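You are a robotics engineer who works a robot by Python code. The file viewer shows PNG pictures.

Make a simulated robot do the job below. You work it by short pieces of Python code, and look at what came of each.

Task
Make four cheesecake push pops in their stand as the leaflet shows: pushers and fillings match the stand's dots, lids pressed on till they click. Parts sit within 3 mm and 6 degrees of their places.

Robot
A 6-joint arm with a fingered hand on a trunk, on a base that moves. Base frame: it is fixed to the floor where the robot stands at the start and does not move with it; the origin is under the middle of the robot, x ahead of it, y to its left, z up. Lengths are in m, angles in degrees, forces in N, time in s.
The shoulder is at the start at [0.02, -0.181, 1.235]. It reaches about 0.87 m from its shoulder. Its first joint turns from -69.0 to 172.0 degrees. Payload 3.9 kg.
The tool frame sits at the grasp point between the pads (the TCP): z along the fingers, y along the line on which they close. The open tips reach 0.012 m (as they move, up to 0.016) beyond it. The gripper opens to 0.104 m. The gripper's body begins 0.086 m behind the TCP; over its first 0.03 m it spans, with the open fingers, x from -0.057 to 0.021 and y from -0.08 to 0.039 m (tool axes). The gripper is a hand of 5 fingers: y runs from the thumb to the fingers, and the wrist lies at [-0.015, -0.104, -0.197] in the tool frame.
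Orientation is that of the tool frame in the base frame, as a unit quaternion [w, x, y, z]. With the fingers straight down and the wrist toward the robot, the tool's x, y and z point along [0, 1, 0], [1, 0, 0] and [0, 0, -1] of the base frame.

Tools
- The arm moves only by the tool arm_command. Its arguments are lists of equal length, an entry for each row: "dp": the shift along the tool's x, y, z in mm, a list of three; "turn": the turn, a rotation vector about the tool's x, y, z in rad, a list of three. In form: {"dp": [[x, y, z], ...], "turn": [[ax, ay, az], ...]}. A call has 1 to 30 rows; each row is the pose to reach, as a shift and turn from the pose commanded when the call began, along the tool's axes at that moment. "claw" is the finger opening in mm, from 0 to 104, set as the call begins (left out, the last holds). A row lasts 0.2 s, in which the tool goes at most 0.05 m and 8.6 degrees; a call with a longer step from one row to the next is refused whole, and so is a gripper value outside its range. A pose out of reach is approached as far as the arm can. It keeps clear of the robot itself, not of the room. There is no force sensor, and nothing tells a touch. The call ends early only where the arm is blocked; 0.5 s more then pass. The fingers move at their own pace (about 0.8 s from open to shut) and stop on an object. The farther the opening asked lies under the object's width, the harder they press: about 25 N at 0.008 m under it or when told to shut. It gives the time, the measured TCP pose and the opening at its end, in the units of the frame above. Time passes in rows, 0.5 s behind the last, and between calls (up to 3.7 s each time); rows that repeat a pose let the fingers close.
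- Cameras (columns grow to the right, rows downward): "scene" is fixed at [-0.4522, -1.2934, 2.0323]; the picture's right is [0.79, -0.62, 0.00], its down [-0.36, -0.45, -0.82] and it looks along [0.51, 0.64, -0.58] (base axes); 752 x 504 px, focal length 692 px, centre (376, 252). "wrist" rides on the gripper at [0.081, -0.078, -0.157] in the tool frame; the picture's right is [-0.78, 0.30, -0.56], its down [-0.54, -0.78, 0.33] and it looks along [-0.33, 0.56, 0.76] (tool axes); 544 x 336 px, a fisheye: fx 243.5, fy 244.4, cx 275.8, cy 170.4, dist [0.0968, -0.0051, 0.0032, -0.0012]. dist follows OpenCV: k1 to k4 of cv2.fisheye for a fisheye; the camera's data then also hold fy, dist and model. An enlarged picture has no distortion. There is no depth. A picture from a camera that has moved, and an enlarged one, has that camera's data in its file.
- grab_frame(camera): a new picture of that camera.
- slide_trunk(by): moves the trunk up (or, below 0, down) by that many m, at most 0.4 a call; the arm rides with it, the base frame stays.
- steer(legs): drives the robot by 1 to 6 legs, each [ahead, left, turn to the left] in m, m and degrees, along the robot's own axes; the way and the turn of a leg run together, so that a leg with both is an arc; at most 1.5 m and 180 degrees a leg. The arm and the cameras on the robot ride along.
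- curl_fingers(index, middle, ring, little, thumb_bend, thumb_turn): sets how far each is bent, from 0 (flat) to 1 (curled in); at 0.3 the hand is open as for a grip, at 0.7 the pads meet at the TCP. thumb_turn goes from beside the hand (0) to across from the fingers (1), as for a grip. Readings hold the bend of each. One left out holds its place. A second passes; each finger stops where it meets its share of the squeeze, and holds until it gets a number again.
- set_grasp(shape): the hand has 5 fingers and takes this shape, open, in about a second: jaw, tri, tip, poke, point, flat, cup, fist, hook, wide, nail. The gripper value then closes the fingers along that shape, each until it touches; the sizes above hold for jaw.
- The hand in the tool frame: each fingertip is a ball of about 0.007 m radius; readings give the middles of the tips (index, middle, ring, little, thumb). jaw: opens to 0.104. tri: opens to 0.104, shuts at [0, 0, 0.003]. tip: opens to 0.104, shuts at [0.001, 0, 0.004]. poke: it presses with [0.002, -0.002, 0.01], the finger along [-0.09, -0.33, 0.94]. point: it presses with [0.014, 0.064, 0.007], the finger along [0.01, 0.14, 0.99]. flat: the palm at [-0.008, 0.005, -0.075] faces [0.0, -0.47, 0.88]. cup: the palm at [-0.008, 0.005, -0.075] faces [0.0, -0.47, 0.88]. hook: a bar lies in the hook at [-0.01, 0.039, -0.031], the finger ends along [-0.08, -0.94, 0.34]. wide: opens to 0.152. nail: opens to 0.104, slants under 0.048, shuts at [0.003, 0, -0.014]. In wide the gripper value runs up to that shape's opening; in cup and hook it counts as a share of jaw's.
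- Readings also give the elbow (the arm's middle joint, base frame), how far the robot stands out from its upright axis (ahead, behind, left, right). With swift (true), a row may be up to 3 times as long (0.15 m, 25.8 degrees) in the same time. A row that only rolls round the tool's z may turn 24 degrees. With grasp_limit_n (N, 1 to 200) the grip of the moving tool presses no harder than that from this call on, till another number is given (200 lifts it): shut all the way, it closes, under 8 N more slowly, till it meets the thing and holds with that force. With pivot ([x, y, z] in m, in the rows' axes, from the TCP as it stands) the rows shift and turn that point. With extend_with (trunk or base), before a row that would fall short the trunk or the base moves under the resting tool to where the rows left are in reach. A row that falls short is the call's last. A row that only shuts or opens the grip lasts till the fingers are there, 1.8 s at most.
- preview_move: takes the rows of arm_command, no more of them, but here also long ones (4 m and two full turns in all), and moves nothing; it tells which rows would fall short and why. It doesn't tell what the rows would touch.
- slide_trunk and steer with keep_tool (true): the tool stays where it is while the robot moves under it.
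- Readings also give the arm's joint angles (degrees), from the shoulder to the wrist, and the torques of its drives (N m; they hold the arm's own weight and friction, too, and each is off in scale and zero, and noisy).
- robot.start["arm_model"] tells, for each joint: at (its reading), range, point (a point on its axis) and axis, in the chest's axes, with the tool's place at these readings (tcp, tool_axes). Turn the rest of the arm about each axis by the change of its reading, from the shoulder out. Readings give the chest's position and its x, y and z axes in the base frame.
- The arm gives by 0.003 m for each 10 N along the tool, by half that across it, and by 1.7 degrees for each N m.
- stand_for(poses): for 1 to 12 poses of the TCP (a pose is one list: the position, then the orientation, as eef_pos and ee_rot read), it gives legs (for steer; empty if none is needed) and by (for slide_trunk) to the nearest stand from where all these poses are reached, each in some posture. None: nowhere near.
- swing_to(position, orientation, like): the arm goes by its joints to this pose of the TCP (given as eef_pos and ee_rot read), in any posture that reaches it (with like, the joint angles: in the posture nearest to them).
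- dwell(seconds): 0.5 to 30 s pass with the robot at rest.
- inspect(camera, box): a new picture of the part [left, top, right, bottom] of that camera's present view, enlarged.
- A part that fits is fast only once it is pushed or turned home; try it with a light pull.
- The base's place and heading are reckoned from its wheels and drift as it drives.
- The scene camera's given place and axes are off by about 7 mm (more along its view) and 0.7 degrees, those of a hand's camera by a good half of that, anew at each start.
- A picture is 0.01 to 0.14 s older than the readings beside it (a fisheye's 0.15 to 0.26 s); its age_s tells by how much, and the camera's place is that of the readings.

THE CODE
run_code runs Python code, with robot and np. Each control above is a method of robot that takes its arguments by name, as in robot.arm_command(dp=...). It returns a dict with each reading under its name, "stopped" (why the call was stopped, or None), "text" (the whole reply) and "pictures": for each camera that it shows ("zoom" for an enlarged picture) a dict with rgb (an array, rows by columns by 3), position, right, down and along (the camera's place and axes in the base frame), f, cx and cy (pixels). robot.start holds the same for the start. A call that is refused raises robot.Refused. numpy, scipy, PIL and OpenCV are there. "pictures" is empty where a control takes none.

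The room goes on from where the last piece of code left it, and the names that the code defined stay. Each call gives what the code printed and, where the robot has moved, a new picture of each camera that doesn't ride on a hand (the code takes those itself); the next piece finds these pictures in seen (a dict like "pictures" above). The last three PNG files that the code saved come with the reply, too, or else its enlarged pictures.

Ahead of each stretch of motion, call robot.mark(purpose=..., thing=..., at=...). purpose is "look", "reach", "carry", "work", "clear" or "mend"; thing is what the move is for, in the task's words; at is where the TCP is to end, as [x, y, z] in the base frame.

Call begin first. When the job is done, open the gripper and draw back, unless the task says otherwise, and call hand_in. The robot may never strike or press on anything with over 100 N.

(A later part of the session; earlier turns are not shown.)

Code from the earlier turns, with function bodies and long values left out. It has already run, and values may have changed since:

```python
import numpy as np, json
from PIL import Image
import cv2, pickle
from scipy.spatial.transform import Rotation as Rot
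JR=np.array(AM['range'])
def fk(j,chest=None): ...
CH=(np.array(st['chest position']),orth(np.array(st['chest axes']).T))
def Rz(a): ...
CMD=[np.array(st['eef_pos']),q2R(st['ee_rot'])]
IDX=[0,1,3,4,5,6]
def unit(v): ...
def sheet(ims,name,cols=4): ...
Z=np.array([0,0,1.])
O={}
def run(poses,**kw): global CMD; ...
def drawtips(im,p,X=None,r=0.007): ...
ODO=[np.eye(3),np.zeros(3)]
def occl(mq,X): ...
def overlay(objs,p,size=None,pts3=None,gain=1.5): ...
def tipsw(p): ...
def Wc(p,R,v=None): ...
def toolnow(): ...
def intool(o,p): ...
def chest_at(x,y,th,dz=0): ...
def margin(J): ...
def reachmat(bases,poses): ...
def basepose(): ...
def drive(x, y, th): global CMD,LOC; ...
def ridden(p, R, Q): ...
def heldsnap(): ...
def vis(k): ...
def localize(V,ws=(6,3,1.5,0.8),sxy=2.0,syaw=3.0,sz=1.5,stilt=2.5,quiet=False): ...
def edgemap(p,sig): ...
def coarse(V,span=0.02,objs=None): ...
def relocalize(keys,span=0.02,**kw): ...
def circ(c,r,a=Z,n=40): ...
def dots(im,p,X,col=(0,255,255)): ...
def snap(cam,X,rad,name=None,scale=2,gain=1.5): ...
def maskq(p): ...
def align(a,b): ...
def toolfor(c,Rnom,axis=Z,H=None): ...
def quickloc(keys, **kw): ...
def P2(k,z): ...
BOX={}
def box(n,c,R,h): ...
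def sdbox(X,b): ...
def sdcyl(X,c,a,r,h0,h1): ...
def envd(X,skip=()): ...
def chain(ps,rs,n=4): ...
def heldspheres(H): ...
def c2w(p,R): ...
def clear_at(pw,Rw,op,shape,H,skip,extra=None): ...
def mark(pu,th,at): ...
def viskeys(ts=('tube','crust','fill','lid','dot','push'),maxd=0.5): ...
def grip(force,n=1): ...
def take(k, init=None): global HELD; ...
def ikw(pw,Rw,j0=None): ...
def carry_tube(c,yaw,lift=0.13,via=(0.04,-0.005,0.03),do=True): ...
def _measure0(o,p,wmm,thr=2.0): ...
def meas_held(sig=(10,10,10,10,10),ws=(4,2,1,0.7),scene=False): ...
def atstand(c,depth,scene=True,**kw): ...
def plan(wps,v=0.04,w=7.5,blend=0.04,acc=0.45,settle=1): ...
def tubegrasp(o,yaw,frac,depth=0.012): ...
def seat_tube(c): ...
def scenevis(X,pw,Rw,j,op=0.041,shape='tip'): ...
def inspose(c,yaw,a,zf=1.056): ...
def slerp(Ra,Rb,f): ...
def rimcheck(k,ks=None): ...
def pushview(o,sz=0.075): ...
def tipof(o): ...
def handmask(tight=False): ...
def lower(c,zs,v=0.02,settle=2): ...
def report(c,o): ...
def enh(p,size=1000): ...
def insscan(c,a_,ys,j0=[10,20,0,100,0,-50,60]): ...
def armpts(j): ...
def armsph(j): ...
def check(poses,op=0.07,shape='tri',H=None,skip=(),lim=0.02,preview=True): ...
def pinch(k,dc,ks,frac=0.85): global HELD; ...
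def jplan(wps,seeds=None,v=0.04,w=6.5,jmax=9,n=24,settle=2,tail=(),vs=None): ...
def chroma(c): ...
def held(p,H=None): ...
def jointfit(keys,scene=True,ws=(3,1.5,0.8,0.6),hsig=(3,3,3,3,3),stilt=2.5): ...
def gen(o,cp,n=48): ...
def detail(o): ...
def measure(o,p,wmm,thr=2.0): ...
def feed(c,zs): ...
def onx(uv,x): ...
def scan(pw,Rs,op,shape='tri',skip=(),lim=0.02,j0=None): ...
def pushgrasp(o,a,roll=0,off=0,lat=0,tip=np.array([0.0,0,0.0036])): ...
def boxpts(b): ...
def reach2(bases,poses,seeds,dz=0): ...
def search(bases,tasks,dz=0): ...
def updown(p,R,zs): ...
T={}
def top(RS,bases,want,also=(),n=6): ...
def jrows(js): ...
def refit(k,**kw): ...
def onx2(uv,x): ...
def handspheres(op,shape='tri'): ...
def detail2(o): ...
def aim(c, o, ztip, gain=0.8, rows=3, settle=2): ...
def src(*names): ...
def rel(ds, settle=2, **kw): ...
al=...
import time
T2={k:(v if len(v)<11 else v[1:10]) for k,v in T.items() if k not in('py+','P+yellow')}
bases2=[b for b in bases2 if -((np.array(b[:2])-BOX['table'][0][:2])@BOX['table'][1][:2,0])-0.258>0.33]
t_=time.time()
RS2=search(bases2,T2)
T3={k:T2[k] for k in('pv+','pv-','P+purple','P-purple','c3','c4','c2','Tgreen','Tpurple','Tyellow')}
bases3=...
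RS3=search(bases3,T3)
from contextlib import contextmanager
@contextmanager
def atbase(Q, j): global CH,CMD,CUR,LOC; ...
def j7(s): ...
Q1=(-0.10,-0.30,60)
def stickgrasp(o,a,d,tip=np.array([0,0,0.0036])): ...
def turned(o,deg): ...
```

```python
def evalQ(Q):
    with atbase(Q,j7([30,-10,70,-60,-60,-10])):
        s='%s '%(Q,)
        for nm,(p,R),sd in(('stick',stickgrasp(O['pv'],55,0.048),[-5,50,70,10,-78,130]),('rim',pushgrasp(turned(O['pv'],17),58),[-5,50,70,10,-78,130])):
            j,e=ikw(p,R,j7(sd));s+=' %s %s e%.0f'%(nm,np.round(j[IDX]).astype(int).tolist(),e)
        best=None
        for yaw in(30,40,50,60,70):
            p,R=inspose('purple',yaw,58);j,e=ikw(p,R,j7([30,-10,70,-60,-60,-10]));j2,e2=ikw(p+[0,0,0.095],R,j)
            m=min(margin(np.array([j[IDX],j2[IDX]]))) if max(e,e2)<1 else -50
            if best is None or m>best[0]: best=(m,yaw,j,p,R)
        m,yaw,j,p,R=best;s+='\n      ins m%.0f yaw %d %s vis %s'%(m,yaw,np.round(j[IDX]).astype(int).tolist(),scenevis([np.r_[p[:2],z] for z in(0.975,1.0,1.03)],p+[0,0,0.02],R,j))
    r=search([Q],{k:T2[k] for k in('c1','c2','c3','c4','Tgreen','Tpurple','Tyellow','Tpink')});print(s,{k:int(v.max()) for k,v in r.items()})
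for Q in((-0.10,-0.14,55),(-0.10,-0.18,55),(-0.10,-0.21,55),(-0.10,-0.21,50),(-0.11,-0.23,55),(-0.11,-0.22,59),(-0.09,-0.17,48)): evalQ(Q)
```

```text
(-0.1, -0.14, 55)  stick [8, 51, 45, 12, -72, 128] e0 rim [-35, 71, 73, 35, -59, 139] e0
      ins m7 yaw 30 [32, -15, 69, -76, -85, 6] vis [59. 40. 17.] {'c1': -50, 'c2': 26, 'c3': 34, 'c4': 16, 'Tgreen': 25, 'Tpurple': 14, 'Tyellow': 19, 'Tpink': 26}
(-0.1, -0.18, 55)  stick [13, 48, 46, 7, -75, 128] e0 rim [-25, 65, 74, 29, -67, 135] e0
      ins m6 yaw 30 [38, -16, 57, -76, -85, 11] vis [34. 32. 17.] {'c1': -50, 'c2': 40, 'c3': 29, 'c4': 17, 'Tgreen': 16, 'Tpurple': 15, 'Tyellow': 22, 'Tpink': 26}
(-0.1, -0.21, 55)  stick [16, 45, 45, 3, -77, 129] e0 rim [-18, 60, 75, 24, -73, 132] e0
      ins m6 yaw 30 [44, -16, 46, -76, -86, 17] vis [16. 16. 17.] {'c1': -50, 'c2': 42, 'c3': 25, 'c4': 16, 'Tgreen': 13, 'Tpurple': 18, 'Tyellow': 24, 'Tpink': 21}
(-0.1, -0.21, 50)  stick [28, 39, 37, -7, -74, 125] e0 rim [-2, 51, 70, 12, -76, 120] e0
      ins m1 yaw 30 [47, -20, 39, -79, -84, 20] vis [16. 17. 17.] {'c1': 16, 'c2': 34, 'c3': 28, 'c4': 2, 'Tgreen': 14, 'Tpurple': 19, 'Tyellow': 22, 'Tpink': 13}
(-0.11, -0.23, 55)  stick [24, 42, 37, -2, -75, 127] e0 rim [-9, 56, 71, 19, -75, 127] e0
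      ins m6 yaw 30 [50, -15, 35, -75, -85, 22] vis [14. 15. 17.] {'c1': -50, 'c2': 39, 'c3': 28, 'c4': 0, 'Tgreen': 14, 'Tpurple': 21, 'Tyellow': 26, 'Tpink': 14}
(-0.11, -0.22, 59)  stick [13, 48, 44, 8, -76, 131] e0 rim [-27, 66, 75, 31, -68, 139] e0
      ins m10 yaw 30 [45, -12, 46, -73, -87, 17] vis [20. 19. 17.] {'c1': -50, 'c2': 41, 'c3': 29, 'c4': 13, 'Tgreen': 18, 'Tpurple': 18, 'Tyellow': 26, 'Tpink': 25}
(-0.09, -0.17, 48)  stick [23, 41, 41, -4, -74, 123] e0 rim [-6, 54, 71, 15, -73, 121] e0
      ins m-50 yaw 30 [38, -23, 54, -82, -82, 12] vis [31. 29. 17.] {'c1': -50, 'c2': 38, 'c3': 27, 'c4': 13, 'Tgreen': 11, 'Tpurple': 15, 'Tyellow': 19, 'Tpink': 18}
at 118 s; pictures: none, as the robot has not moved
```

```python
o=O['pv'];sd=j7([-5,50,70,10,-78,130])
for a_ in(52,58,64):
    for d in(0.042,0.048,0.054):
        p,R=stickgrasp(o,a_,d);scan(None,{'stick a%d d%d'%(a_,d*1000):(p+[0,0,0.001],R),'   up':(p+[0,0,0.06],R)},0.020,'tip',('pv',),0.012,sd)
sv=O['pv']
for a_ in(58,64):
  for dg in(15,18,21):
    O['pv']=turned(sv,dg);p,R=pushgrasp(O['pv'],a_);scan(None,{'rim a%d turn %d'%(a_,dg):(p,R),'   up':(p+[0,0,0.06],R)},0.054,'tip',('pv',),0.012,sd);print('      vis',scenevis([O['pv']['c'],tipof(O['pv'])],p,R,ikw(p,R,sd)[0],0.054))
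O['pv']=sv
insscan('purple',58,[0,10,20,30,40],j7([30,-10,70,-60,-60,-10]))
insscan('purple',64,[0,10,20,30,40],j7([30,-10,70,-60,-60,-10]))
```

```text
stick a52 d42 [  1  53  54  14 -73 135] 0 {'table': '10 thumb', 'mat': '2 thumb', 'highbar': '-4 thumb', 'fp': '4 curled'}
   up [-12  64  69  28 -79 141] 0 {}
stick a52 d48 [  4  52  50  12 -72 133] 0 {'table': '9 thumb', 'mat': '1 thumb', 'highbar': '-0 thumb', 'fp': '6 curled'}
   up [ -8  62  66  25 -79 138] 0 {}
stick a52 d54 [  7  51  46  10 -70 131] 0 {'table': '7 thumb', 'mat': '2 thumb', 'highbar': '4 thumb', 'fp': '9 curled'}
   up [ -4  60  63  23 -79 136] 0 {}
stick a58 d42 [  9  51  46  14 -75 125] 0 {'table': '10 thumb', 'mat': '2 thumb', 'highbar': '-1 thumb', 'fp': '10 curled'}
   up [ -2  61  62  26 -83 130] 0 {}
stick a58 d48 [ 13  50  41  11 -73 123] 0 {'table': '9 thumb', 'mat': '0 thumb', 'highbar': '3 thumb'}
   up [  2  59  58  23 -83 127] 0 {}
stick a58 d54 [ 17  49  36   8 -71 121] 0 {'table': '7 thumb', 'mat': '2 thumb', 'highbar': '9 thumb'}
   up [  6  58  55  20 -82 125] 0 {}
stick a64 d42 [ 21  49  32   9 -74 115] 0 {'table': '10 thumb', 'mat': '2 thumb', 'highbar': '2 thumb'}
   up [  9  58  52  21 -86 119] 0 {}
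stick a64 d48 [ 29  48  23   4 -70 113] 0 {'table': '8 thumb', 'mat': '0 thumb', 'highbar': '7 thumb'}
   up [ 13  56  48  18 -85 117] 0 {}
stick a64 d54 [ 37  47  12  -1 -64 112] 3 {'table': '7 thumb', 'mat': '2 thumb'}
   up [ 18  55  43  15 -83 114] 0 {}
rim a58 turn 15 [-31  69  73  34 -62 138] 0 {'highbar': '4 thumb', 'fp': '2 thumb'}
   up [-43  84  77  49 -63 144] 23 {}
      vis [-6. -6.]
rim a58 turn 18 [-35  71  74  35 -58 139] 0 {'highbar': '9 thumb', 'fp': '2 thumb'}
   up [-44  84  76  49 -60 142] 27 {}
      vis [-6. -5.]
rim a58 turn 21 [-39  73  74  36 -54 139] 0 {'fp': '2 thumb'}
   up [-45  84  75  49 -57 140] 30 {}
      vis [ -5. -11.]
rim a64 turn 15 [-21  65  68  34 -69 126] 0 {'highbar': '3 thumb', 'fp': '4 thumb'}
   up [-40  85  76  55 -65 136] 14 {}
      vis [-7. -4.]
rim a64 turn 18 [-24  67  69  35 -66 125] 0 {'highbar': '8 thumb', 'fp': '3 thumb'}
   up [-41  85  75  54 -63 134] 17 {}
      vis [-8. -6.]
rim a64 turn 21 [-28  68  69  37 -62 125] 0 {'fp': '4 thumb'}
   up [-42  85  74  54 -60 131] 20 {}
      vis [-7. -9.]
purple 58 0 [  54  -11   31  -68 -108   35] 0 [  57  -11   42  -72 -113   21] 0 {} arm 113 lo [57. 49. 28.] hi [52. 40. 20.]
purple 58 10 [  45  -13   46  -73 -101   24] 0 [  50  -13   55  -76 -106   11] 0 {} arm 128 lo [57. 46. 24.] hi [51. 36. 16.]
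purple 58 20 [ 38 -14  59 -76 -93  14] 0 [ 44 -15  66 -78 -98   2] 0 {} arm 145 lo [57. 43. 20.] hi [51. 33. 12.]
purple 58 30 [ 32 -16  69 -77 -85   6] 0 [ 39 -17  76 -77 -90  -7] 0 {} arm 155 lo [57. 40. 17.] hi [51. 30.  8.]
purple 58 40 [ 26 -17  79 -74 -76  -3] 0 [ 34 -19  86 -74 -83 -17] 0 {'Tyellow': '11 index'} arm 165 lo [57. 39. 14.] hi [51. 28.  3.]
purple 64 0 [  59  -11   18  -69 -108   39] 0 [  59  -11   35  -75 -114   21] 0 {} arm 105 lo [57. 49. 28.] hi [51. 40. 20.]
purple 64 10 [  47  -12   39  -76 -102   25] 0 [  51  -13   50  -80 -106   10] 0 {} arm 121 lo [57. 46. 24.] hi [51. 36. 16.]
purple 64 20 [ 39 -14  53 -80 -94  15] 0 [ 44 -15  62 -82 -98   1] 0 {'Tyellow': '12 index'} arm 140 lo [57. 43. 20.] hi [51. 33. 12.]
purple 64 30 [ 32 -16  65 -82 -84   6] 0 [ 38 -17  73 -82 -89  -7] 0 {'Tyellow': '10 index'} arm 151 lo [57. 40. 17.] hi [51. 30.  7.]
purple 64 40 [ 25 -17  75 -80 -75  -2] 0 [ 32 -19  83 -79 -80 -16] 0 {'Tyellow': '9 index'} arm 162 lo [57. 39. 14.] hi [50. 28.  4.]
at 118 s; pictures: none, as the robot has not moved
```

```python
o=O['pv'];pS,RSt=stickgrasp(o,57,0.057)
scan(None,{'stick':(pS,RSt)},0.020,'tip',(),0.02,sd)
S_,N_=handspheres(0.02,'tip');X_=pS+S_[:,:3]@RSt.T;d_=sdcyl(X_,o['c'],o['a'],0.0206,0,0.0076)-S_[:,3];print('disc clearance',d_.min(),N_[d_.argmin()])
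# where to leave it
def shifted(o,d,deg):
    n=dict(o);n['c']=o['c']+d;n['a']=Rz(deg)@o['a'];return n
sv=O['pv']
for d,dg in(([0.015,-0.028,0],0),([0.015,-0.028,0],10),([0.015,-0.028,0],20),([0.018,-0.024,0],-10)):
    O['pv']=shifted(sv,np.array(d),dg)
    p,R=pushgrasp(O['pv'],60);scan(None,{'rim turn %d'%dg:(p,R),'   up':(p+[0.0,0,0.04],R),'   stick':stickgrasp(O['pv'],57,0.057)},0.054,'tip',('pv',),0.015,sd);print('      vis',scenevis([O['pv']['c'],tipof(O['pv'])],p,R,ikw(p,R,sd)[0],0.054))
O['pv']=sv
t0,R0_=toolnow()
w1=Wc(t0+[0,0,0.045],R0_)
Rm=slerp(R0_,RSt,0.5);w2=Wc([0.56,-0.10,1.10],Rm)
w3=Wc(pS+[0,0,0.075],RSt)
ps=jplan([w1,w2,w3],[None,j7([20,20,60,-30,-80,70]),sd],tail=[Wc(pS+[0,0,0.028],RSt,0.025)])
check(ps,0.054,'tip',lim=0.03)
```

```text
stick [ 18  49  35   7 -69 122] 0 {'table': '5 thumb', 'mat': '2 thumb', 'highbar': '10 thumb', 'fp': '15 curled', 'pv': '-6 curled'}
disc clearance -0.005901625581661478 curled
rim turn 0 [ -5  58  57  26 -77 130] 0 {'mat': '12 thumb', 'highbar': '3 thumb'}
   up [-17  68  68  38 -79 136] 0 {}
   stick [ 32  49  12   0 -56 117] 5 {'table': '5 thumb'}
      vis [-7.  6.]
rim turn 10 [-17  63  65  30 -70 129] 0 {'mat': '12 thumb', 'highbar': '5 thumb'}
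   up [-38  80  75  48 -64 142] 0 {}
   stick [ 14  51  34  11 -60 113] 0 {'table': '5 thumb', 'mat': '9 thumb'}
      vis [-6. -8.]
rim turn 20 [-28  68  69  34 -60 129] 0 {'mat': '12 thumb', 'highbar': '9 thumb', 'fp': '9 thumb'}
   up [-47  84  75  49 -54 141] 10 {}
   stick [  2  54  46  18 -57 112] 0 {'table': '5 thumb', 'mat': '1 thumb', 'highbar': '7 thumb'}
      vis [-7. -8.]
rim turn -10 [  9  54  45  18 -82 130] 0 {'mat': '12 thumb', 'highbar': '-1 thumb'}
   up [  0  60  57  27 -88 133] 0 {}
   stick [ 33  49  12  -1 -60 124] 18 {'table': '5 thumb'}
      vis [-4. 20.]
rows 27 ik err 0.0 margin 4 max step [4. 5. 6. 8. 4. 9.] end [ 11.  53.  46.  13. -76. 124.]
  near: {'mat': '26mm thumb r24', 'highbar': '18mm thumb r24', 'pv': '16mm curled r24', 'Tpink': '23mm index r0', 'Tyellow': '15mm thumb r0'}
   every row is in reach
at 118 s; pictures: scene
```

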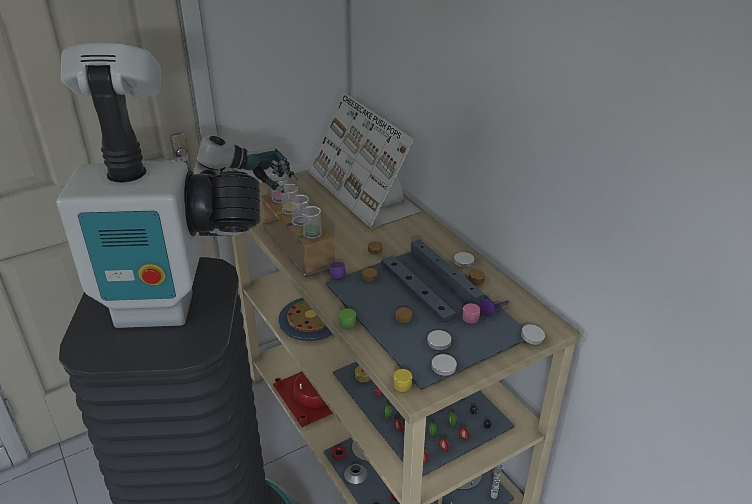

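```python
o=O['pv'];S_,N_=handspheres(0.018,'tip');res_=[]
def stickgrasp(o,a,d,phi=0,roll=0,tip=np.array([0,0,0.0036])):
    p,R=pushgrasp(o,a,roll);R=Rz(phi)@R;return o['c']-o['a']*d-R@tip,R
for a_ in(60,66,72,78,84):
  for d in(0.030,0.036,0.042,0.05,0.058):
    for phi in(0,10,20):
      for roll in(0,-8,8):
        p,R=stickgrasp(o,a_,d,phi,roll);X_=p+S_[:,:3]@R.T;dd=(sdcyl(X_,o['c'],o['a'],0.0206,0,0.0076)-S_[:,3]).min()
        c=clear_at(p,R,0.018,'tip',None,('pv',))
        if min(dd,c['highbar'][0])<0.001: continue
        j,e=ikw(p,R,sd);res_.append((a_,d,phi,roll,round(dd*1e3),round(c['highbar'][0]*1e3),round(c['mat'][0]*1e3),round(c['fp'][0]*1e3),round(e),round(j[3])))
for r in res_:
    if r[8]<8: print(r)
print(len(res_));print([(n,np.round(s*1e3).astype(int).tolist()) for n,s in zip(N_,S_) if n not in('cam',)][:60])
```

```text
(66, 0.05, 20, 8, 3, 4, 1, 31, 0, 40)
(66, 0.058, 10, 8, 1, 15, 3, 30, 3, 14)
(66, 0.058, 20, 0, 3, 7, -2, 32, 0, 39)
(66, 0.058, 20, 8, 5, 11, 1, 35, 0, 31)
(72, 0.042, 10, 0, 3, 1, 1, 26, 0, 17)
(72, 0.042, 10, 8, 4, 4, 0, 28, 4, 14)
(72, 0.05, 10, 0, 4, 8, -1, 30, 5, 12)
(72, 0.05, 10, -8, 3, 5, -4, 27, 3, 10)
(72, 0.05, 20, 0, 5, 3, -1, 33, 0, 31)
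(72, 0.05, 20, 8, 7, 7, 1, 36, 2, 15)
(72, 0.058, 20, 0, 8, 10, -2, 38, 1, 12)
(72, 0.058, 20, -8, 6, 5, -3, 34, 0, 26)
(78, 0.05, 20, 0, 9, 6, -1, 39, 7, 12)
(78, 0.05, 20, -8, 7, 2, -4, 35, 2, 9)
86
[('index', [0, 16, 4, 7]), ('index', [1, 19, 0, 8]), ('index', [1, 21, -4, 8]), ('index', [2, 24, -8, 9]), ('index', [2, 26, -12, 9]), ('index', [3, 28, -18, 9]), ('index', [5, 31, -24, 10]), ('index', [6, 33, -31, 10]), ('index', [7, 35, -37, 10]), ('index', [7, 33, -50, 10]), ('index', [7, 32, -62, 11]), ('index', [7, 30, -75, 11]), ('thumb', [0, -17, 3, 8]), ('thumb', [0, -20, -2, 9]), ('thumb', [0, -23, -8, 10]), ('thumb', [0, -26, -13, 10]), ('thumb', [0, -29, -18, 11]), ('thumb', [0, -31, -26, 11]), ('thumb', [0, -33, -33, 12]), ('thumb', [0, -35, -40, 12]), ('thumb', [0, -37, -48, 12]), ('thumb', [0, -38, -62, 14]), ('thumb', [0, -39, -76, 17]), ('thumb', [0, -40, -90, 19]), ('thumb', [0, -20, 7, 5]), ('curled', [-26, -6, -56, 7]), ('curled', [-26, -5, -51, 8]), ('curled', [-26, -4, -45, 9]), ('curled', [-26, -3, -40, 10]), ('curled', [-26, 6, -40, 10]), ('curled', [-26, 14, -40, 10]), ('curled', [-26, 23, -40, 10]), ('curled', [-26, 26, -57, 10]), ('curled', [-26, 30, -75, 11]), ('curled', [-41, -6, -63, 7]), ('curled', [-41, -5, -58, 8]), ('curled', [-41, -3, -52, 9]), ('curled', [-41, -2, -47, 10]), ('curled', [-41, 7, -47, 10]), ('curled', [-41, 15, -47, 10]), ('curled', [-41, 24, -47, 10]), ('curled', [-41, 27, -61, 10]), ('curled', [-41, 30, -75, 11]), ('curled', [-9, -6, -50, 7]), ('curled', [-9, -4, -45, 8]), ('curled', [-9, -1, -39, 9]), ('curled', [-9, 1, -34, 10]), ('curled', [-9, 10, -34, 10]), ('curled', [-9, 18, -34, 10]), ('curled', [-9, 27, -34, 10]), ('curled', [-9, 28, -54, 10]), ('curled', [-9, 30, -75, 11]), ('palm', [-40, 25, -83, 17]), ('palm',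 [-40, 2, -94, 18]), ('palm', [-40, -22, -104, 19]), ('palm', [-40, -45, -115, 20]), ('palm', [-17, 25, -83, 17]), ('palm', [-17, 2, -94, 18]), ('palm', [-17, -22, -104, 19]), ('palm', [-17, -45, -115, 20])]
at 118 s; pictures: none, as the robot has not moved
```

```python
def coingrasp(o,r=0.012,roll=0,tip=np.array([0,0,0.0036])):
    s=-o['a'];h=unit(np.cross(Z,s));up=np.cross(s,h);up*=np.sign(up[2]);up=Rot.from_rotvec(s*np.radians(roll)).as_matrix()@up
    R=np.c_[np.cross(s,-up),s,-up];return o['c']+s*0.0038+up*r-R@tip,R
o=O['pv'];sdv=j7([15,25,80,-65,-70,0])
for roll in(-30,-15,0,15,30):
    p,R=coingrasp(o,0.013,roll);scan(None,{'coin roll %d'%roll:(p,R),'  up':(p+[0,0,0.05],R)},0.022,'tip',('pv',),0.015,sdv)
print(T['py+'][0][0][0])
def lying(x,y,psi,zs=0.8625):
    tl=np.arcsin((0.0206-0.003)/(0.0952-0.0076-0.002));s=np.array([np.cos(np.radians(psi))*np.cos(tl),np.sin(np.radians(psi))*np.cos(tl),-np.sin(tl)])
    return dict(n='pv',t='push',c=np.array([x,y,zs+0.0206*np.cos(tl)+0.0076*np.sin(tl)]),a=-s)
sv=O['pv'];out=[]
for x,y in((0.56,0.08),(0.60,0.08),(0.58,0.12),(0.62,0.10),(0.66,0.05),(0.66,-0.02),(0.58,0.17)):
    for psi in(45,60,75,90):
        n=lying(x,y,psi);O['pv']=n;s=''
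        for nm,(p,R),op in(('coin',coingrasp(n),0.022),('rim',pushgrasp(n,60),0.054)):
            j,e=ikw(p,R,sdv);j2,e2=ikw(p+[0,0,0.06],R,j);c=clear_at(p,R,op,'tip',None,('pv','table'),armsph(j));k=min(c,key=lambda k:c[k][0])
            s+=' %s %s e%.0f/%.0f %s %.0f vis %s'%(nm,np.round(j[IDX]).astype(int).tolist(),e,e2,k,c[k][0]*1e3,scenevis([n['c'],tipof(n)],p,R,j,op))
        print(x,y,psi,s)
O['pv']=sv
```

```text
coin roll -30 [ -7  61  64  32 -66  28] 0 {'highbar': '11 index', 'fp': '2 thumb'}
  up [-24  77  74  47 -63  39] 0 {}
coin roll -15 [-19  71  64  57 -53  32] 0 {'fp': '3 thumb'}
  up [-38  88  68  77 -46  37] 10 {}
coin roll 0 [-25  76  59  84 -43  23] 0 {'fp': '5 thumb'}
  up [-54  98  56 129 -33   9] 10 {}
coin roll 15 [-14  73  43 104 -47   2] 0 {'fp': '5 thumb'}
  up [-46  91  48 145 -39  -6] 0 {}
coin roll 30 [  5  69  20 111 -58 -15] 10 {'fp': '6 thumb'}
  up [ -9  76  29 124 -58 -10] 0 {}
(array([ 0.7177, -0.084 ,  0.8939]), array([[ 0.7617,  0.6008,  0.2424],
       [ 0.5726, -0.7994,  0.1822],
       [ 0.3032,  0.    , -0.9529]]))
0.56 0.08 45  coin [36, 20, 60, 17, -71, 0] e0/0 Tpurple 20 vis [-2.  1.] rim [31, 7, 55, -34, -76, 108] e0/0 Tpurple -34 vis [-9. -8.]
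0.56 0.08 60  coin [37, 21, 58, 24, -72, -17] e0/0 Tpurple 24 vis [-3. -4.] rim [26, 9, 64, -27, -70, 93] e0/0 Tgreen -31 vis [ -6. -14.]
0.56 0.08 75  coin [40, 22, 53, 31, -74, -35] e0/0 Tgreen 23 vis [  0. -14.] rim [22, 13, 71, -18, -64, 78] e0/0 Tgreen -36 vis [  3. -10.]
0.56 0.08 90  coin [45, 22, 46, 36, -77, -53] e0/0 Tgreen 27 vis [  2. -22.] rim [19, 17, 74, -5, -59, 61] e0/0 Tgreen -37 vis [11. 11.]
0.6 0.08 45  coin [46, 21, 41, 17, -64, -7] e0/0 leaflet 27 vis [-3.  0.] rim [38, 10, 42, -33, -70, 109] e0/0 Tpurple -58 vis [-9. -6.]
0.6 0.08 60  coin [50, 22, 35, 25, -64, -26] e0/0 leaflet 27 vis [-3. -3.] rim [32, 12, 53, -26, -65, 93] e0/0 Tpurple -45 vis [ -5. -15.]
0.6 0.08 75  coin [61, 22, 17, 30, -61, -49] e1/0 leaflet 32 vis [ 0. 10.] rim [28, 15, 60, -15, -59, 77] e0/0 Tgreen -39 vis [  4. -10.]
0.6 0.08 90  coin [61, 23, 17, 34, -66, -64] e10/0 leaflet 38 vis [ 3. 22.] rim [26, 19, 64, -2, -54, 59] e0/0 Tgreen -35 vis [12. 13.]
0.58 0.12 45  coin [49, 16, 38, 13, -63, -4] e0/0 Tgreen 35 vis [-2.  2.] rim [43, 6, 35, -37, -70, 113] e0/0 Tpurple -34 vis [-8. -8.]
0.58 0.12 60  coin [52, 18, 32, 21, -63, -23] e0/0 Tpurple 28 vis [-3. -4.] rim [36, 8, 48, -31, -64, 96] e0/0 Tpurple -42 vis [ -6. -12.]
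0.58 0.12 75  coin [62, 18, 16, 27, -59, -45] e2/0 Tpurple 31 vis [0. 9.] rim [31, 10, 56, -21, -59, 79] e0/0 Tpurple -45 vis [ 4. -9.]
0.58 0.12 90  coin [62, 19, 17, 31, -64, -61] e10/0 Tpurple 43 vis [ 3. 21.] rim [29, 14, 61, -8, -54, 61] e0/0 Tgreen -32 vis [12. 11.]
0.62 0.1 45  coin [61, 19, 14, 15, -51, -12] e6/0 leaflet 9 vis [-3.  0.] rim [49, 9, 23, -36, -62, 114] e0/0 Tpurple -38 vis [-9. -6.]
0.62 0.1 60  coin [61, 20, 15, 23, -54, -31] e12/0 leaflet 12 vis [-2. -3.] rim [40, 12, 40, -28, -59, 95] e0/0 Tpurple -49 vis [ -4. -14.]
0.62 0.1 75  coin [61, 21, 16, 29, -57, -48] e19/6 leaflet 17 vis [ 0. 10.] rim [35, 14, 49, -17, -54, 77] e0/0 Tgreen -36 vis [ 5. -9.]
0.62 0.1 90  coin [61, 22, 17, 33, -62, -64] e28/15 leaflet 24 vis [ 3. 23.] rim [33, 18, 53, -3, -50, 57] e0/0 Tgreen -27 vis [12. 13.]
0.66 0.05 45  coin [60, 25, 15, 20, -50, -18] e16/3 leaflet -9 vis [-3. -2.] rim [49, 15, 20, -32, -57, 110] e0/0 Tgreen -24 vis [-8. -6.]
0.66 0.05 60  coin [60, 26, 16, 28, -53, -36] e22/9 leaflet -4 vis [-2. -1.] rim [40, 18, 37, -22, -55, 91] e0/0 Tgreen -24 vis [ -3. -12.]
0.66 0.05 75  coin [60, 27, 17, 33, -57, -53] e30/17 leaflet -9 vis [ 1. 12.] rim [35, 21, 45, -10, -50, 73] e0/0 Tgreen -4 vis [ 5. -8.]
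0.66 0.05 90  coin [60, 27, 18, 37, -62, -69] e39/26 leaflet -11 vis [ 3. 24.] rim [34, 24, 49, 5, -46, 51] e0/0 Tgreen 24 vis [13. 17.]
0.66 -0.02 45  coin [55, 31, 21, 28, -57, -23] e0/0 c3 38 vis [-4. -5.] rim [34, 21, 46, -21, -66, 102] e0/0 Tgreen 2 vis [-6. -9.]
0.66 -0.02 60  coin [57, 32, 17, 34, -58, -42] e7/0 highbar 38 vis [-2. -0.] rim [27, 24, 55, -12, -60, 88] e0/0 highbar 3 vis [ -1. -10.]
0.66 -0.02 75  coin [57, 33, 18, 39, -63, -58] e15/3 highbar 35 vis [ 1. 13.] rim [24, 28, 60, 0, -54, 71] e0/0 highbar 0 vis [ 6. -7.]
0.66 -0.02 90  coin [57, 33, 19, 41, -67, -73] e24/12 highbar 34 vis [ 3. 25.] rim [22, 32, 61, 15, -49, 52] e0/0 c3 3 vis [14. 12.]
0.58 0.17 45  coin [63, 12, 12, 7, -49, -3] e9/0 Tyellow 24 vis [-2.  2.] rim [59, 3, 3, -45, -58, 127] e6/0 Tyellow -33 vis [ -7. -10.]
0.58 0.17 60  coin [63, 13, 14, 16, -51, -23] e13/0 Tyellow 22 vis [-3. -5.] rim [47, 4, 28, -37, -58, 104] e0/0 Tyellow -33 vis [-6. -9.]
0.58 0.17 75  coin [63, 14, 15, 23, -55, -41] e20/7 Tyellow 30 vis [0. 8.] rim [40, 7, 41, -27, -54, 84] e0/0 Tpurple -31 vis [ 4. -6.]
0.58 0.17 90  coin [63, 15, 16, 28, -59, -57] e28/15 Tpurple 34 vis [ 3. 21.] rim [37, 9, 48, -14, -50, 63] e0/0 Tpurple -38 vis [11.  9.]
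at 118 s; pictures: none, as the robot has not moved
```

```python
sv=O.pop('pv');cand=[]
def onmat(p):
    b=BOX['mat'];u=abs((np.array(p)-b[0])@b[1])[:2]-b[2][:2];return u.max()
for x in np.arange(0.42,0.75,0.02):
  for y in np.arange(-0.50,0.05,0.02):
    for psi in(0,15,30,45,60,75,90):
        m=onmat([x,y,0.87])
        if abs(m)<0.025: continue
        n=lying(x,y,psi,0.8706 if m<0 else 0.8625);mt=onmat(tipof(n))
        if mt*m<0 or abs(mt)<0.01: continue
        Sp,_=heldspheres(dict(t='push',c=n['c'],a=n['a']));d=min((v-Sp[:,3]).min() for k,v in envd(Sp[:,:3],('table','mat')).items())
        if d<0.014: continue
        cs=[min(v[0] for v in clear_at(*pr,op,'tip',None,('table','mat')).values()) for pr,op in((coingrasp(n),0.024),(pushgrasp(n,60),0.054))]
        if min(cs)>0.012: cand.append((round(x,2),round(y,2),psi,n,min(cs)))
O['pv']=sv;print(len(cand))
poses=[];sds=[]
for c in cand:
    for pr,s_ in((coingrasp(c[3]),[15,25,70,20,-70,0]),(pushgrasp(c[3],60),[10,30,70,0,-70,100])): poses+=updown(*pr,(0,0.06));sds+=[s_]*2
b_=basepose();Qw=(*(ODO[0]@np.r_[b_[:2],0]+ODO[1])[:2],b_[2]+np.degrees(np.arctan2(ODO[0][1,0],ODO[0][0,0])));print(Qw)
Mg,J=reach2([Qw],poses,sds);Mg=Mg.reshape(-1,4);J=J.reshape(-1,4,6)
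for i in np.argsort(-Mg.min(1))[:40]: print(cand[i][:3],'clr %.0f'%(cand[i][4]*1e3),np.round(Mg[i]).astype(int).tolist(),np.round(J[i,0]).astype(int).tolist(),np.round(J[i,2]).astype(int).tolist())
```

```text
184
(np.float64(-0.1008928621786591), np.float64(-0.13486859027808878), np.float64(54.24057593450701))
(np.float64(0.54), np.float64(-0.04), 90) clr 15 [35, 29, 32, 39] [20, 39, 76, 54, -80, -45] [-3, 34, 94, 8, -57, 70]
(np.float64(0.54), np.float64(-0.04), 75) clr 16 [37, 33, 26, 31] [16, 39, 80, 49, -76, -28] [0, 28, 92, -4, -66, 83]
(np.float64(0.58), np.float64(0.04), 90) clr 14 [23, 28, 21, 24] [45, 27, 43, 40, -77, -57] [16, 23, 75, 2, -57, 60]
(np.float64(0.56), np.float64(0.04), 90) clr 14 [30, 27, 20, 23] [38, 27, 55, 41, -80, -52] [13, 22, 80, 1, -59, 62]
(np.float64(0.54), np.float64(-0.02), 60) clr 16 [33, 33, 18, 20] [17, 35, 81, 39, -75, -11] [8, 20, 86, -17, -75, 93]
(np.float64(0.66), np.float64(-0.02), 30) clr 18 [8, 26, 9, 26] [50, 30, 28, 20, -57, -3] [44, 19, 29, -28, -68, 117]
(np.float64(0.64), np.float64(0.02), 30) clr 14 [14, 29, 6, 23] [48, 26, 34, 16, -60, 3] [46, 15, 26, -32, -69, 121]
(np.float64(0.42), np.float64(-0.36), 90) clr 19 [-50, -50, -50, -50] [-62, 99, 75, 164, -37, -108] [-66, 95, 119, -58, -82, 172]
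(np.float64(0.42), np.float64(-0.22), 30) clr 13 [-50, -50, 18, 11] [-57, 93, 128, 58, -24, 56] [-30, 35, 118, -8, -97, 136]
(np.float64(0.42), np.float64(-0.34), 0) clr 12 [-50, -50, -50, -50] [-54, 79, 129, 54, -46, 76] [-56, 75, 121, 35, -90, 172]
(np.float64(0.42), np.float64(-0.34), 15) clr 16 [-50, -50, -50, -50] [-62, 89, 125, 74, -23, 50] [-50, 56, 120, 12, -96, 169]
(np.float64(0.42), np.float64(-0.34), 90) clr 23 [-50, -50, -50, -50] [-63, 103, 75, 164, -38, -111] [-66, 97, 121, -52, -90, 172]
(np.float64(0.42), np.float64(-0.24), 75) clr 12 [-50, -50, -50, -50] [-48, 82, 117, 83, -24, -12] [-58, 61, 117, -17, -53, 143]
(np.float64(0.42), np.float64(-0.24), 90) clr 21 [-50, -50, -50, -50] [-40, 77, 112, 84, -37, -28] [-66, 79, 110, -39, -41, 172]
(np.float64(0.42), np.float64(-0.22), 0) clr 19 [-50, -50, -50, -50] [-37, 58, 122, 26, -75, 86] [-14, 28, 109, -6, -115, 150]
(np.float64(0.42), np.float64(-0.22), 15) clr 14 [-50, -50, 7, -50] [-48, 71, 126, 39, -53, 74] [-21, 30, 114, -9, -108, 141]
(np.float64(0.42), np.float64(-0.2), 45) clr 31 [-50, -50, 24, -50] [-50, 85, 122, 50, -30, 46] [-34, 37, 120, -10, -86, 128]
(np.float64(0.42), np.float64(-0.2), 60) clr 22 [-50, -50, 21, -50] [-50, 88, 120, 65, -23, 21] [-45, 50, 121, -8, -72, 131]
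(np.float64(0.42), np.float64(-0.2), 75) clr 15 [-50, -50, -50, -50] [-43, 81, 118, 77, -30, -6] [-63, 72, 119, -13, -57, 151]
(np.float64(0.42), np.float64(-0.2), 90) clr 13 [-50, -50, -50, -50] [-39, 79, 114, 81, -35, -23] [-59, 66, 114, -22, -40, 140]
(np.float64(0.42), np.float64(-0.18), 0) clr 20 [-50, -50, -50, -50] [-52, 84, 122, 25, -57, 112] [-6, 21, 104, -16, -115, 144]
(np.float64(0.42), np.float64(-0.18), 15) clr 21 [-50, -50, 5, -50] [-38, 64, 122, 29, -62, 75] [-13, 22, 110, -18, -110, 134]
(np.float64(0.42), np.float64(-0.18), 75) clr 24 [-50, -50, 16, -50] [-34, 73, 117, 72, -42, -6] [-50, 58, 120, -9, -59, 130]
(np.float64(0.42), np.float64(-0.18), 90) clr 18 [-50, -50, -50, -50] [-41, 83, 115, 80, -31, -20] [-57, 65, 116, -16, -43, 133]
(np.float64(0.42), np.float64(-0.16), 0) clr 26 [23, -50, -50, -50] [-37, 65, 121, 24, -70, 94] [-3, 17, 101, -20, -115, 142]
(np.float64(0.42), np.float64(-0.22), 45) clr 16 [-50, -50, 23, -50] [-51, 86, 123, 58, -27, 38] [-40, 44, 121, -7, -84, 135]
(np.float64(0.42), np.float64(-0.22), 60) clr 17 [-50, -50, 11, -50] [-50, 86, 117, 65, -26, 21] [-55, 62, 122, -7, -68, 146]
(np.float64(0.42), np.float64(-0.22), 75) clr 14 [-50, -50, -50, -50] [-45, 81, 118, 80, -28, -9] [-58, 63, 119, -14, -54, 141]
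(np.float64(0.42), np.float64(-0.22), 90) clr 15 [-50, -50, -50, -50] [-52, 95, 114, 90, -18, -23] [-59, 68, 112, -32, -36, 152]
(np.float64(0.42), np.float64(-0.2), 0) clr 20 [-50, -50, -50, -50] [-58, 89, 122, 25, -51, 118] [-10, 24, 107, -11, -115, 146]
(np.float64(0.42), np.float64(-0.2), 15) clr 24 [-50, -50, 6, -50] [-42, 67, 124, 33, -58, 75] [-17, 26, 112, -13, -109, 137]
(np.float64(0.42), np.float64(-0.2), 30) clr 29 [-50, -50, 16, 7] [-59, 91, 124, 38, -29, 75] [-25, 30, 117, -13, -99, 131]
(np.float64(0.44), np.float64(-0.22), 90) clr 23 [-50, -50, -50, -50] [-51, 102, 96, 139, -21, -66] [-59, 70, 109, -30, -33, 152]
(np.float64(0.44), np.float64(-0.2), 15) clr 23 [-50, -50, 7, -50] [-42, 70, 120, 36, -55, 75] [-15, 28, 109, -11, -108, 137]
(np.float64(0.44), np.float64(-0.2), 30) clr 26 [-50, -50, 17, 8] [-56, 92, 121, 44, -27, 69] [-23, 33, 114, -9, -98, 131]
(np.float64(0.44), np.float64(-0.2), 45) clr 33 [-50, -50, 26, -50] [-49, 87, 118, 55, -27, 42] [-32, 41, 118, -7, -85, 129]
(np.float64(0.44), np.float64(-0.2), 90) clr 27 [-50, -50, -50, -50] [-53, 105, 97, 142, -20, -66] [-56, 65, 111, -17, -40, 134]
(np.float64(0.44), np.float64(-0.18), 0) clr 31 [-50, -50, -50, -50] [-49, 83, 119, 28, -55, 109] [-4, 23, 101, -13, -115, 144]
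(np.float64(0.44), np.float64(-0.18), 15) clr 34 [-50, -50, 6, -50] [-38, 68, 119, 32, -58, 75] [-11, 24, 107, -15, -109, 134]
(np.float64(0.44), np.float64(-0.18), 30) clr 38 [-50, -50, 16, 6] [-47, 82, 118, 36, -41, 71] [-18, 28, 112, -14, -99, 127]
at 118 s; pictures: none, as the robot has not moved
```

```python
def coingrasp(o,r=0.014,lean=0,roll=0,back=0,tip=np.array([0,0,0.0036])):
    s=-o['a'];h=unit(np.cross(Z,s));up=np.cross(s,h);up*=np.sign(up[2]);u2=Rot.from_rotvec(s*np.radians(lean)).as_matrix()@up;up=Rot.from_rotvec(s*np.radians(roll)).as_matrix()@up
    R=np.c_[np.cross(s,-u2),s,-u2];return o['c']+s*(0.0038+back)+up*r-R@tip,R
o=O['pv']
for ln in(-25,-32,-40):
    p,R=coingrasp(o,lean=ln);scan(None,{'lean %d'%ln:(p,R),'  up':(p+[0,0,0.05],R),'  back':(p-R[:,2]*0.03,R)},0.02,'tip',('pv',),0.02,sdv);print('    z',R[:,2],scenevis([o['c'],tipof(o)],p,R,ikw(p,R,sdv)[0],0.02))
pC,RC=coingrasp(o,lean=-32)
t0,R0_=toolnow()
w1=Wc(t0+[0,0,0.045],R0_)
w2=Wc([0.55,-0.08,1.09],slerp(R0_,RC,0.55))
w3=Wc(pC-RC[:,2]*0.07,RC)
ps=jplan([w1,w2,w3],[None,j7([20,20,60,-30,-80,20]),j7([-7,61,64,32,-66,28])],tail=[Wc(pC-RC[:,2]*0.022,RC,0.025)])
check(ps,0.054,'tip',lim=0.03);check(ps[8:],0.02,'tip',lim=0.03,preview=False)
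```

```text
lean -25 [-12  65  64  41 -62  30] 0 {'highbar': '16 index', 'fp': '7 thumb'}
  up [-36  86  73  61 -53  43] 4 {}
  back [-12  68  67  43 -65  30] 0 {'highbar': '17 index'}
    z [-0.2468 -0.4318 -0.8675] [ 3. 28.]
lean -32 [ -7  61  64  30 -66  27] 0 {'highbar': '14 index', 'fp': '7 thumb'}
  up [-24  76  74  45 -64  38] 0 {}
  back [ -5  62  66  31 -70  27] 0 {'highbar': '14 index'}
    z [-0.2261 -0.5384 -0.8118] [ 3. 30.]
lean -40 [ -2  56  61  18 -70  23] 0 {'highbar': '12 index', 'fp': '7 thumb'}
  up [-12  67  72  29 -74  29] 0 {}
  back [  0  56  64  17 -74  22] 0 {'highbar': '10 index'}
    z [-0.1983 -0.6504 -0.7333] [ 3. 31.]
rows 23 ik err 0.0 margin 7 max step [4. 6. 8. 8. 5. 5.] end [ -6.  62.  65.  30. -69.  27.]
  near: {'highbar': '23mm index r20', 'fp': '23mm thumb r20', 'Tpink': '22mm index r0', 'Tyellow': '15mm thumb r0', 'pv': '23mm index r20'}
   every row is in reach
rows 15 ik err 0.0 margin 7 max step [15. 32. 49. 39. 20. 19.] end [ -6.  62.  65.  30. -69.  27.]
  near: {'highbar': '13mm index r12', 'fp': '22mm thumb r12', 'pv': '12mm index r12'}
at 118 s; pictures: scene
```

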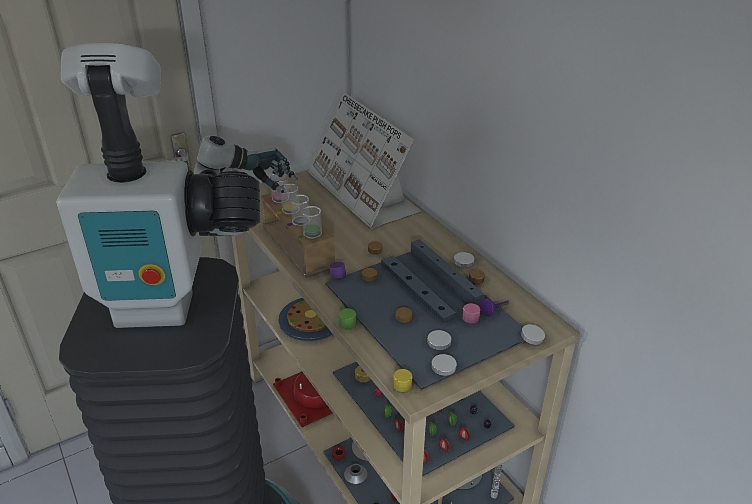

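```python
mark('reach','purple pusher',pC)
run(ps,claw=22)
ks=[k for k in viskeys(maxd=0.35)];print(ks)
V=relocalize(ks,span=0.008)
def coinview(o,sz=0.06):
    pw=snap('wrist',o['c'],0.04);T=tipsw(pw)[[0,4]];s=-o['a'];h=unit(np.cross(Z,s));u=np.cross(s,h);u*=np.sign(u[2]);c=o['c']+s*0.0038
    print('tips rel. disc middle (axial, across, up)',[np.round([(x-c)@s*1e3,(x-c)@h*1e3,(x-c)@u*1e3],1).tolist() for x in T])
    ps_=snap('scene',c,sz);sheet([drawtips(overlay([o],ps_,1100),ps_,T),drawtips(overlay([o],pw,740),pw,T)],'b.png',2)
refit('pv');coinview(O['pv'])
```

```text
t 123.2 tcp [ 0.6531 -0.3793  0.9237] err mm [ 1.9 -1.7 -0.9] deg [0.24 0.02 0.24] open 0.0206 J [-6.3, 62.5, 0.0, 66.2, 30.5, -69.8, 27.2] stopped None
['c4', 'fp', 'pv']
coarse [-0.002  0.     0.   ]
loc shift mm [1.6 0.7 1.3] mrad [-0.  -1.   1.9] tool [ 0.6482 -0.3928  0.925 ] c4:53/54 fp:62/62 pv:48/70
pv [ 0.6322 -0.4071  0.8923] axis [-0.957 -0.034  0.289] inl ['66/100 0.25', '87/90 0.08'] {}
pv moved [-0.05 -0.23  0.09]
tips rel. disc middle (axial, across, up) [[20.4, 11.8, 32.7], [-16.7, 11.1, 33.4]]
at 123 s; pictures: scene
```

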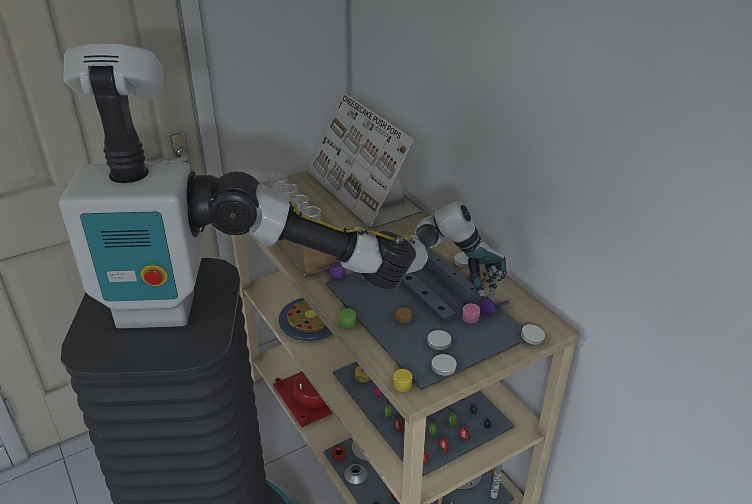

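```python
def sheet(ims,name,cols=4):
    h=max(i.shape[0] for i in ims);w=max(i.shape[1] for i in ims);rows=(len(ims)+cols-1)//cols
    S=np.zeros((rows*h,min(cols,len(ims))*w,3),np.uint8)
    if rows==1: S=np.zeros((h,sum(i.shape[1] for i in ims),3),np.uint8);x=0
    for k,i in enumerate(ims):
        if rows==1: S[:i.shape[0],x:x+i.shape[1]]=i;x+=i.shape[1]
        else: S[(k//cols)*h:(k//cols)*h+i.shape[0],(k%cols)*w:(k%cols)*w+i.shape[1]]=i
    f=min(1,1900/max(S.shape[:2]));Image.fromarray(S if f==1 else cv2.resize(S,None,fx=f,fy=f,interpolation=cv2.INTER_AREA)).save(name)
coinview(O['pv'])
```

```text
tips rel. disc middle (axial, across, up) [[20.4, 11.8, 32.7], [-16.7, 11.1, 33.4]]
at 123 s; pictures: b.png
```

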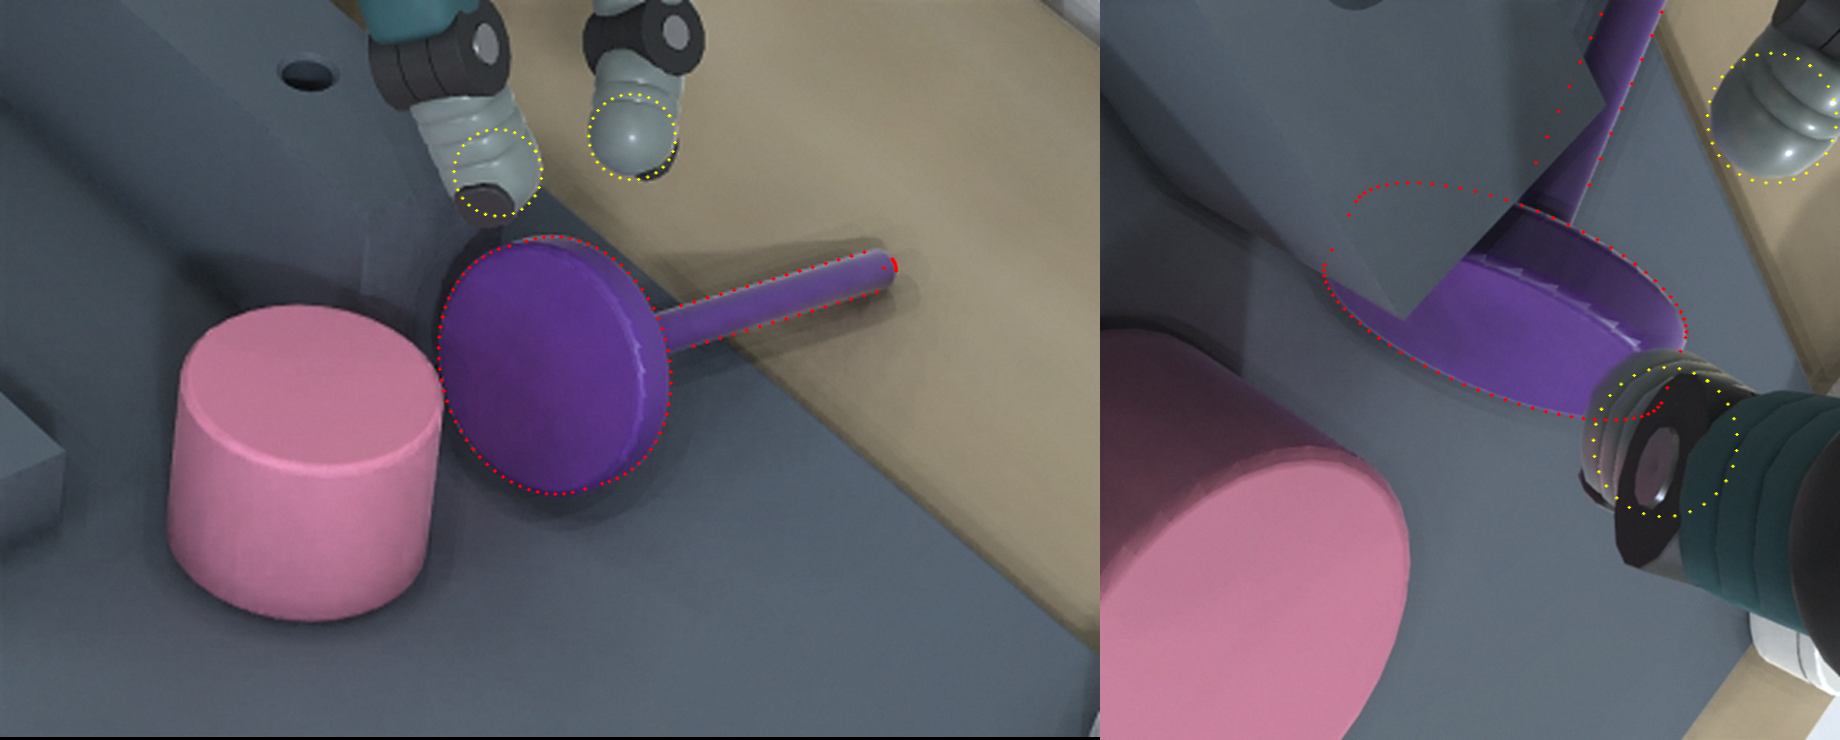

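```python
pC,RC=coingrasp(O['pv'],lean=-32,r=0.0135)
ps=plan([Wc(pC,RC)],v=0.012,settle=1);check(ps,0.021,'tip',skip=('pv',),lim=0.012)
run(ps);grip(7,2)
V=quickloc(['c4','fp'])
t,R=toolnow();o=O.pop('pv');HELD=dict(t='push',c=R.T@(o['c']-t),a=R.T@o['a'],k='pv',col='purple')
o,ph=meas_held(scene=True,sig=(3,3,3,3,3),ws=(3,1.5,0.8));coinview(o)
```

```text
rows 5 ik err 0.0 margin 45 max step [1. 0. 0. 0. 1. 0.] end [ -8.  62.  65.  30. -67.  28.]
  near: {'fp': '6mm thumb r3'}
   every row is in reach
t 124.3 tcp [ 0.6456 -0.3915  0.9055] err mm [ 1.9 -1.6 -1.1] deg [-0.02  0.13  0.19] open 0.0206 J [-8.4, 61.7, 0.0, 65.1, 30.0, -67.4, 28.1] stopped None
t 126.1 tcp [ 0.6457 -0.3914  0.9056] err mm [ 2.  -1.5 -1. ] deg [0.08 0.22 0.23] open 0.007 J [-8.4, 61.7, 0.0, 65.2, 30.0, -67.4, 28.2] stopped None
tips [[0.7, 9.1, 3.6], [-7.4, -4.5, -53.9], [-0.7, -9.0, 1.6]]
loc shift mm [-0.9 -0.1  1.1] mrad [ 0.7 -1.  -0.4] tool [ 0.6409 -0.4049  0.9077] c4:45/46 fp:62/62
  off plan mm [ 0.34 -0.07  0.71] deg [-0.05  0.2  -0.12]
held [ 0.6327 -0.4046  0.8926] axis [-0.955 -0.035  0.294] inl ['50/100 0.23', '76/88 0.10'] {}
held in tool [ 9.45 -3.36 13.95] [-0.0041 -1.      0.0002]
tips rel. disc middle (axial, across, up) [[8.6, -2.0, 13.4], [-9.5, -2.0, 15.8]]
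at 126 s; pictures: scene, b.png
```

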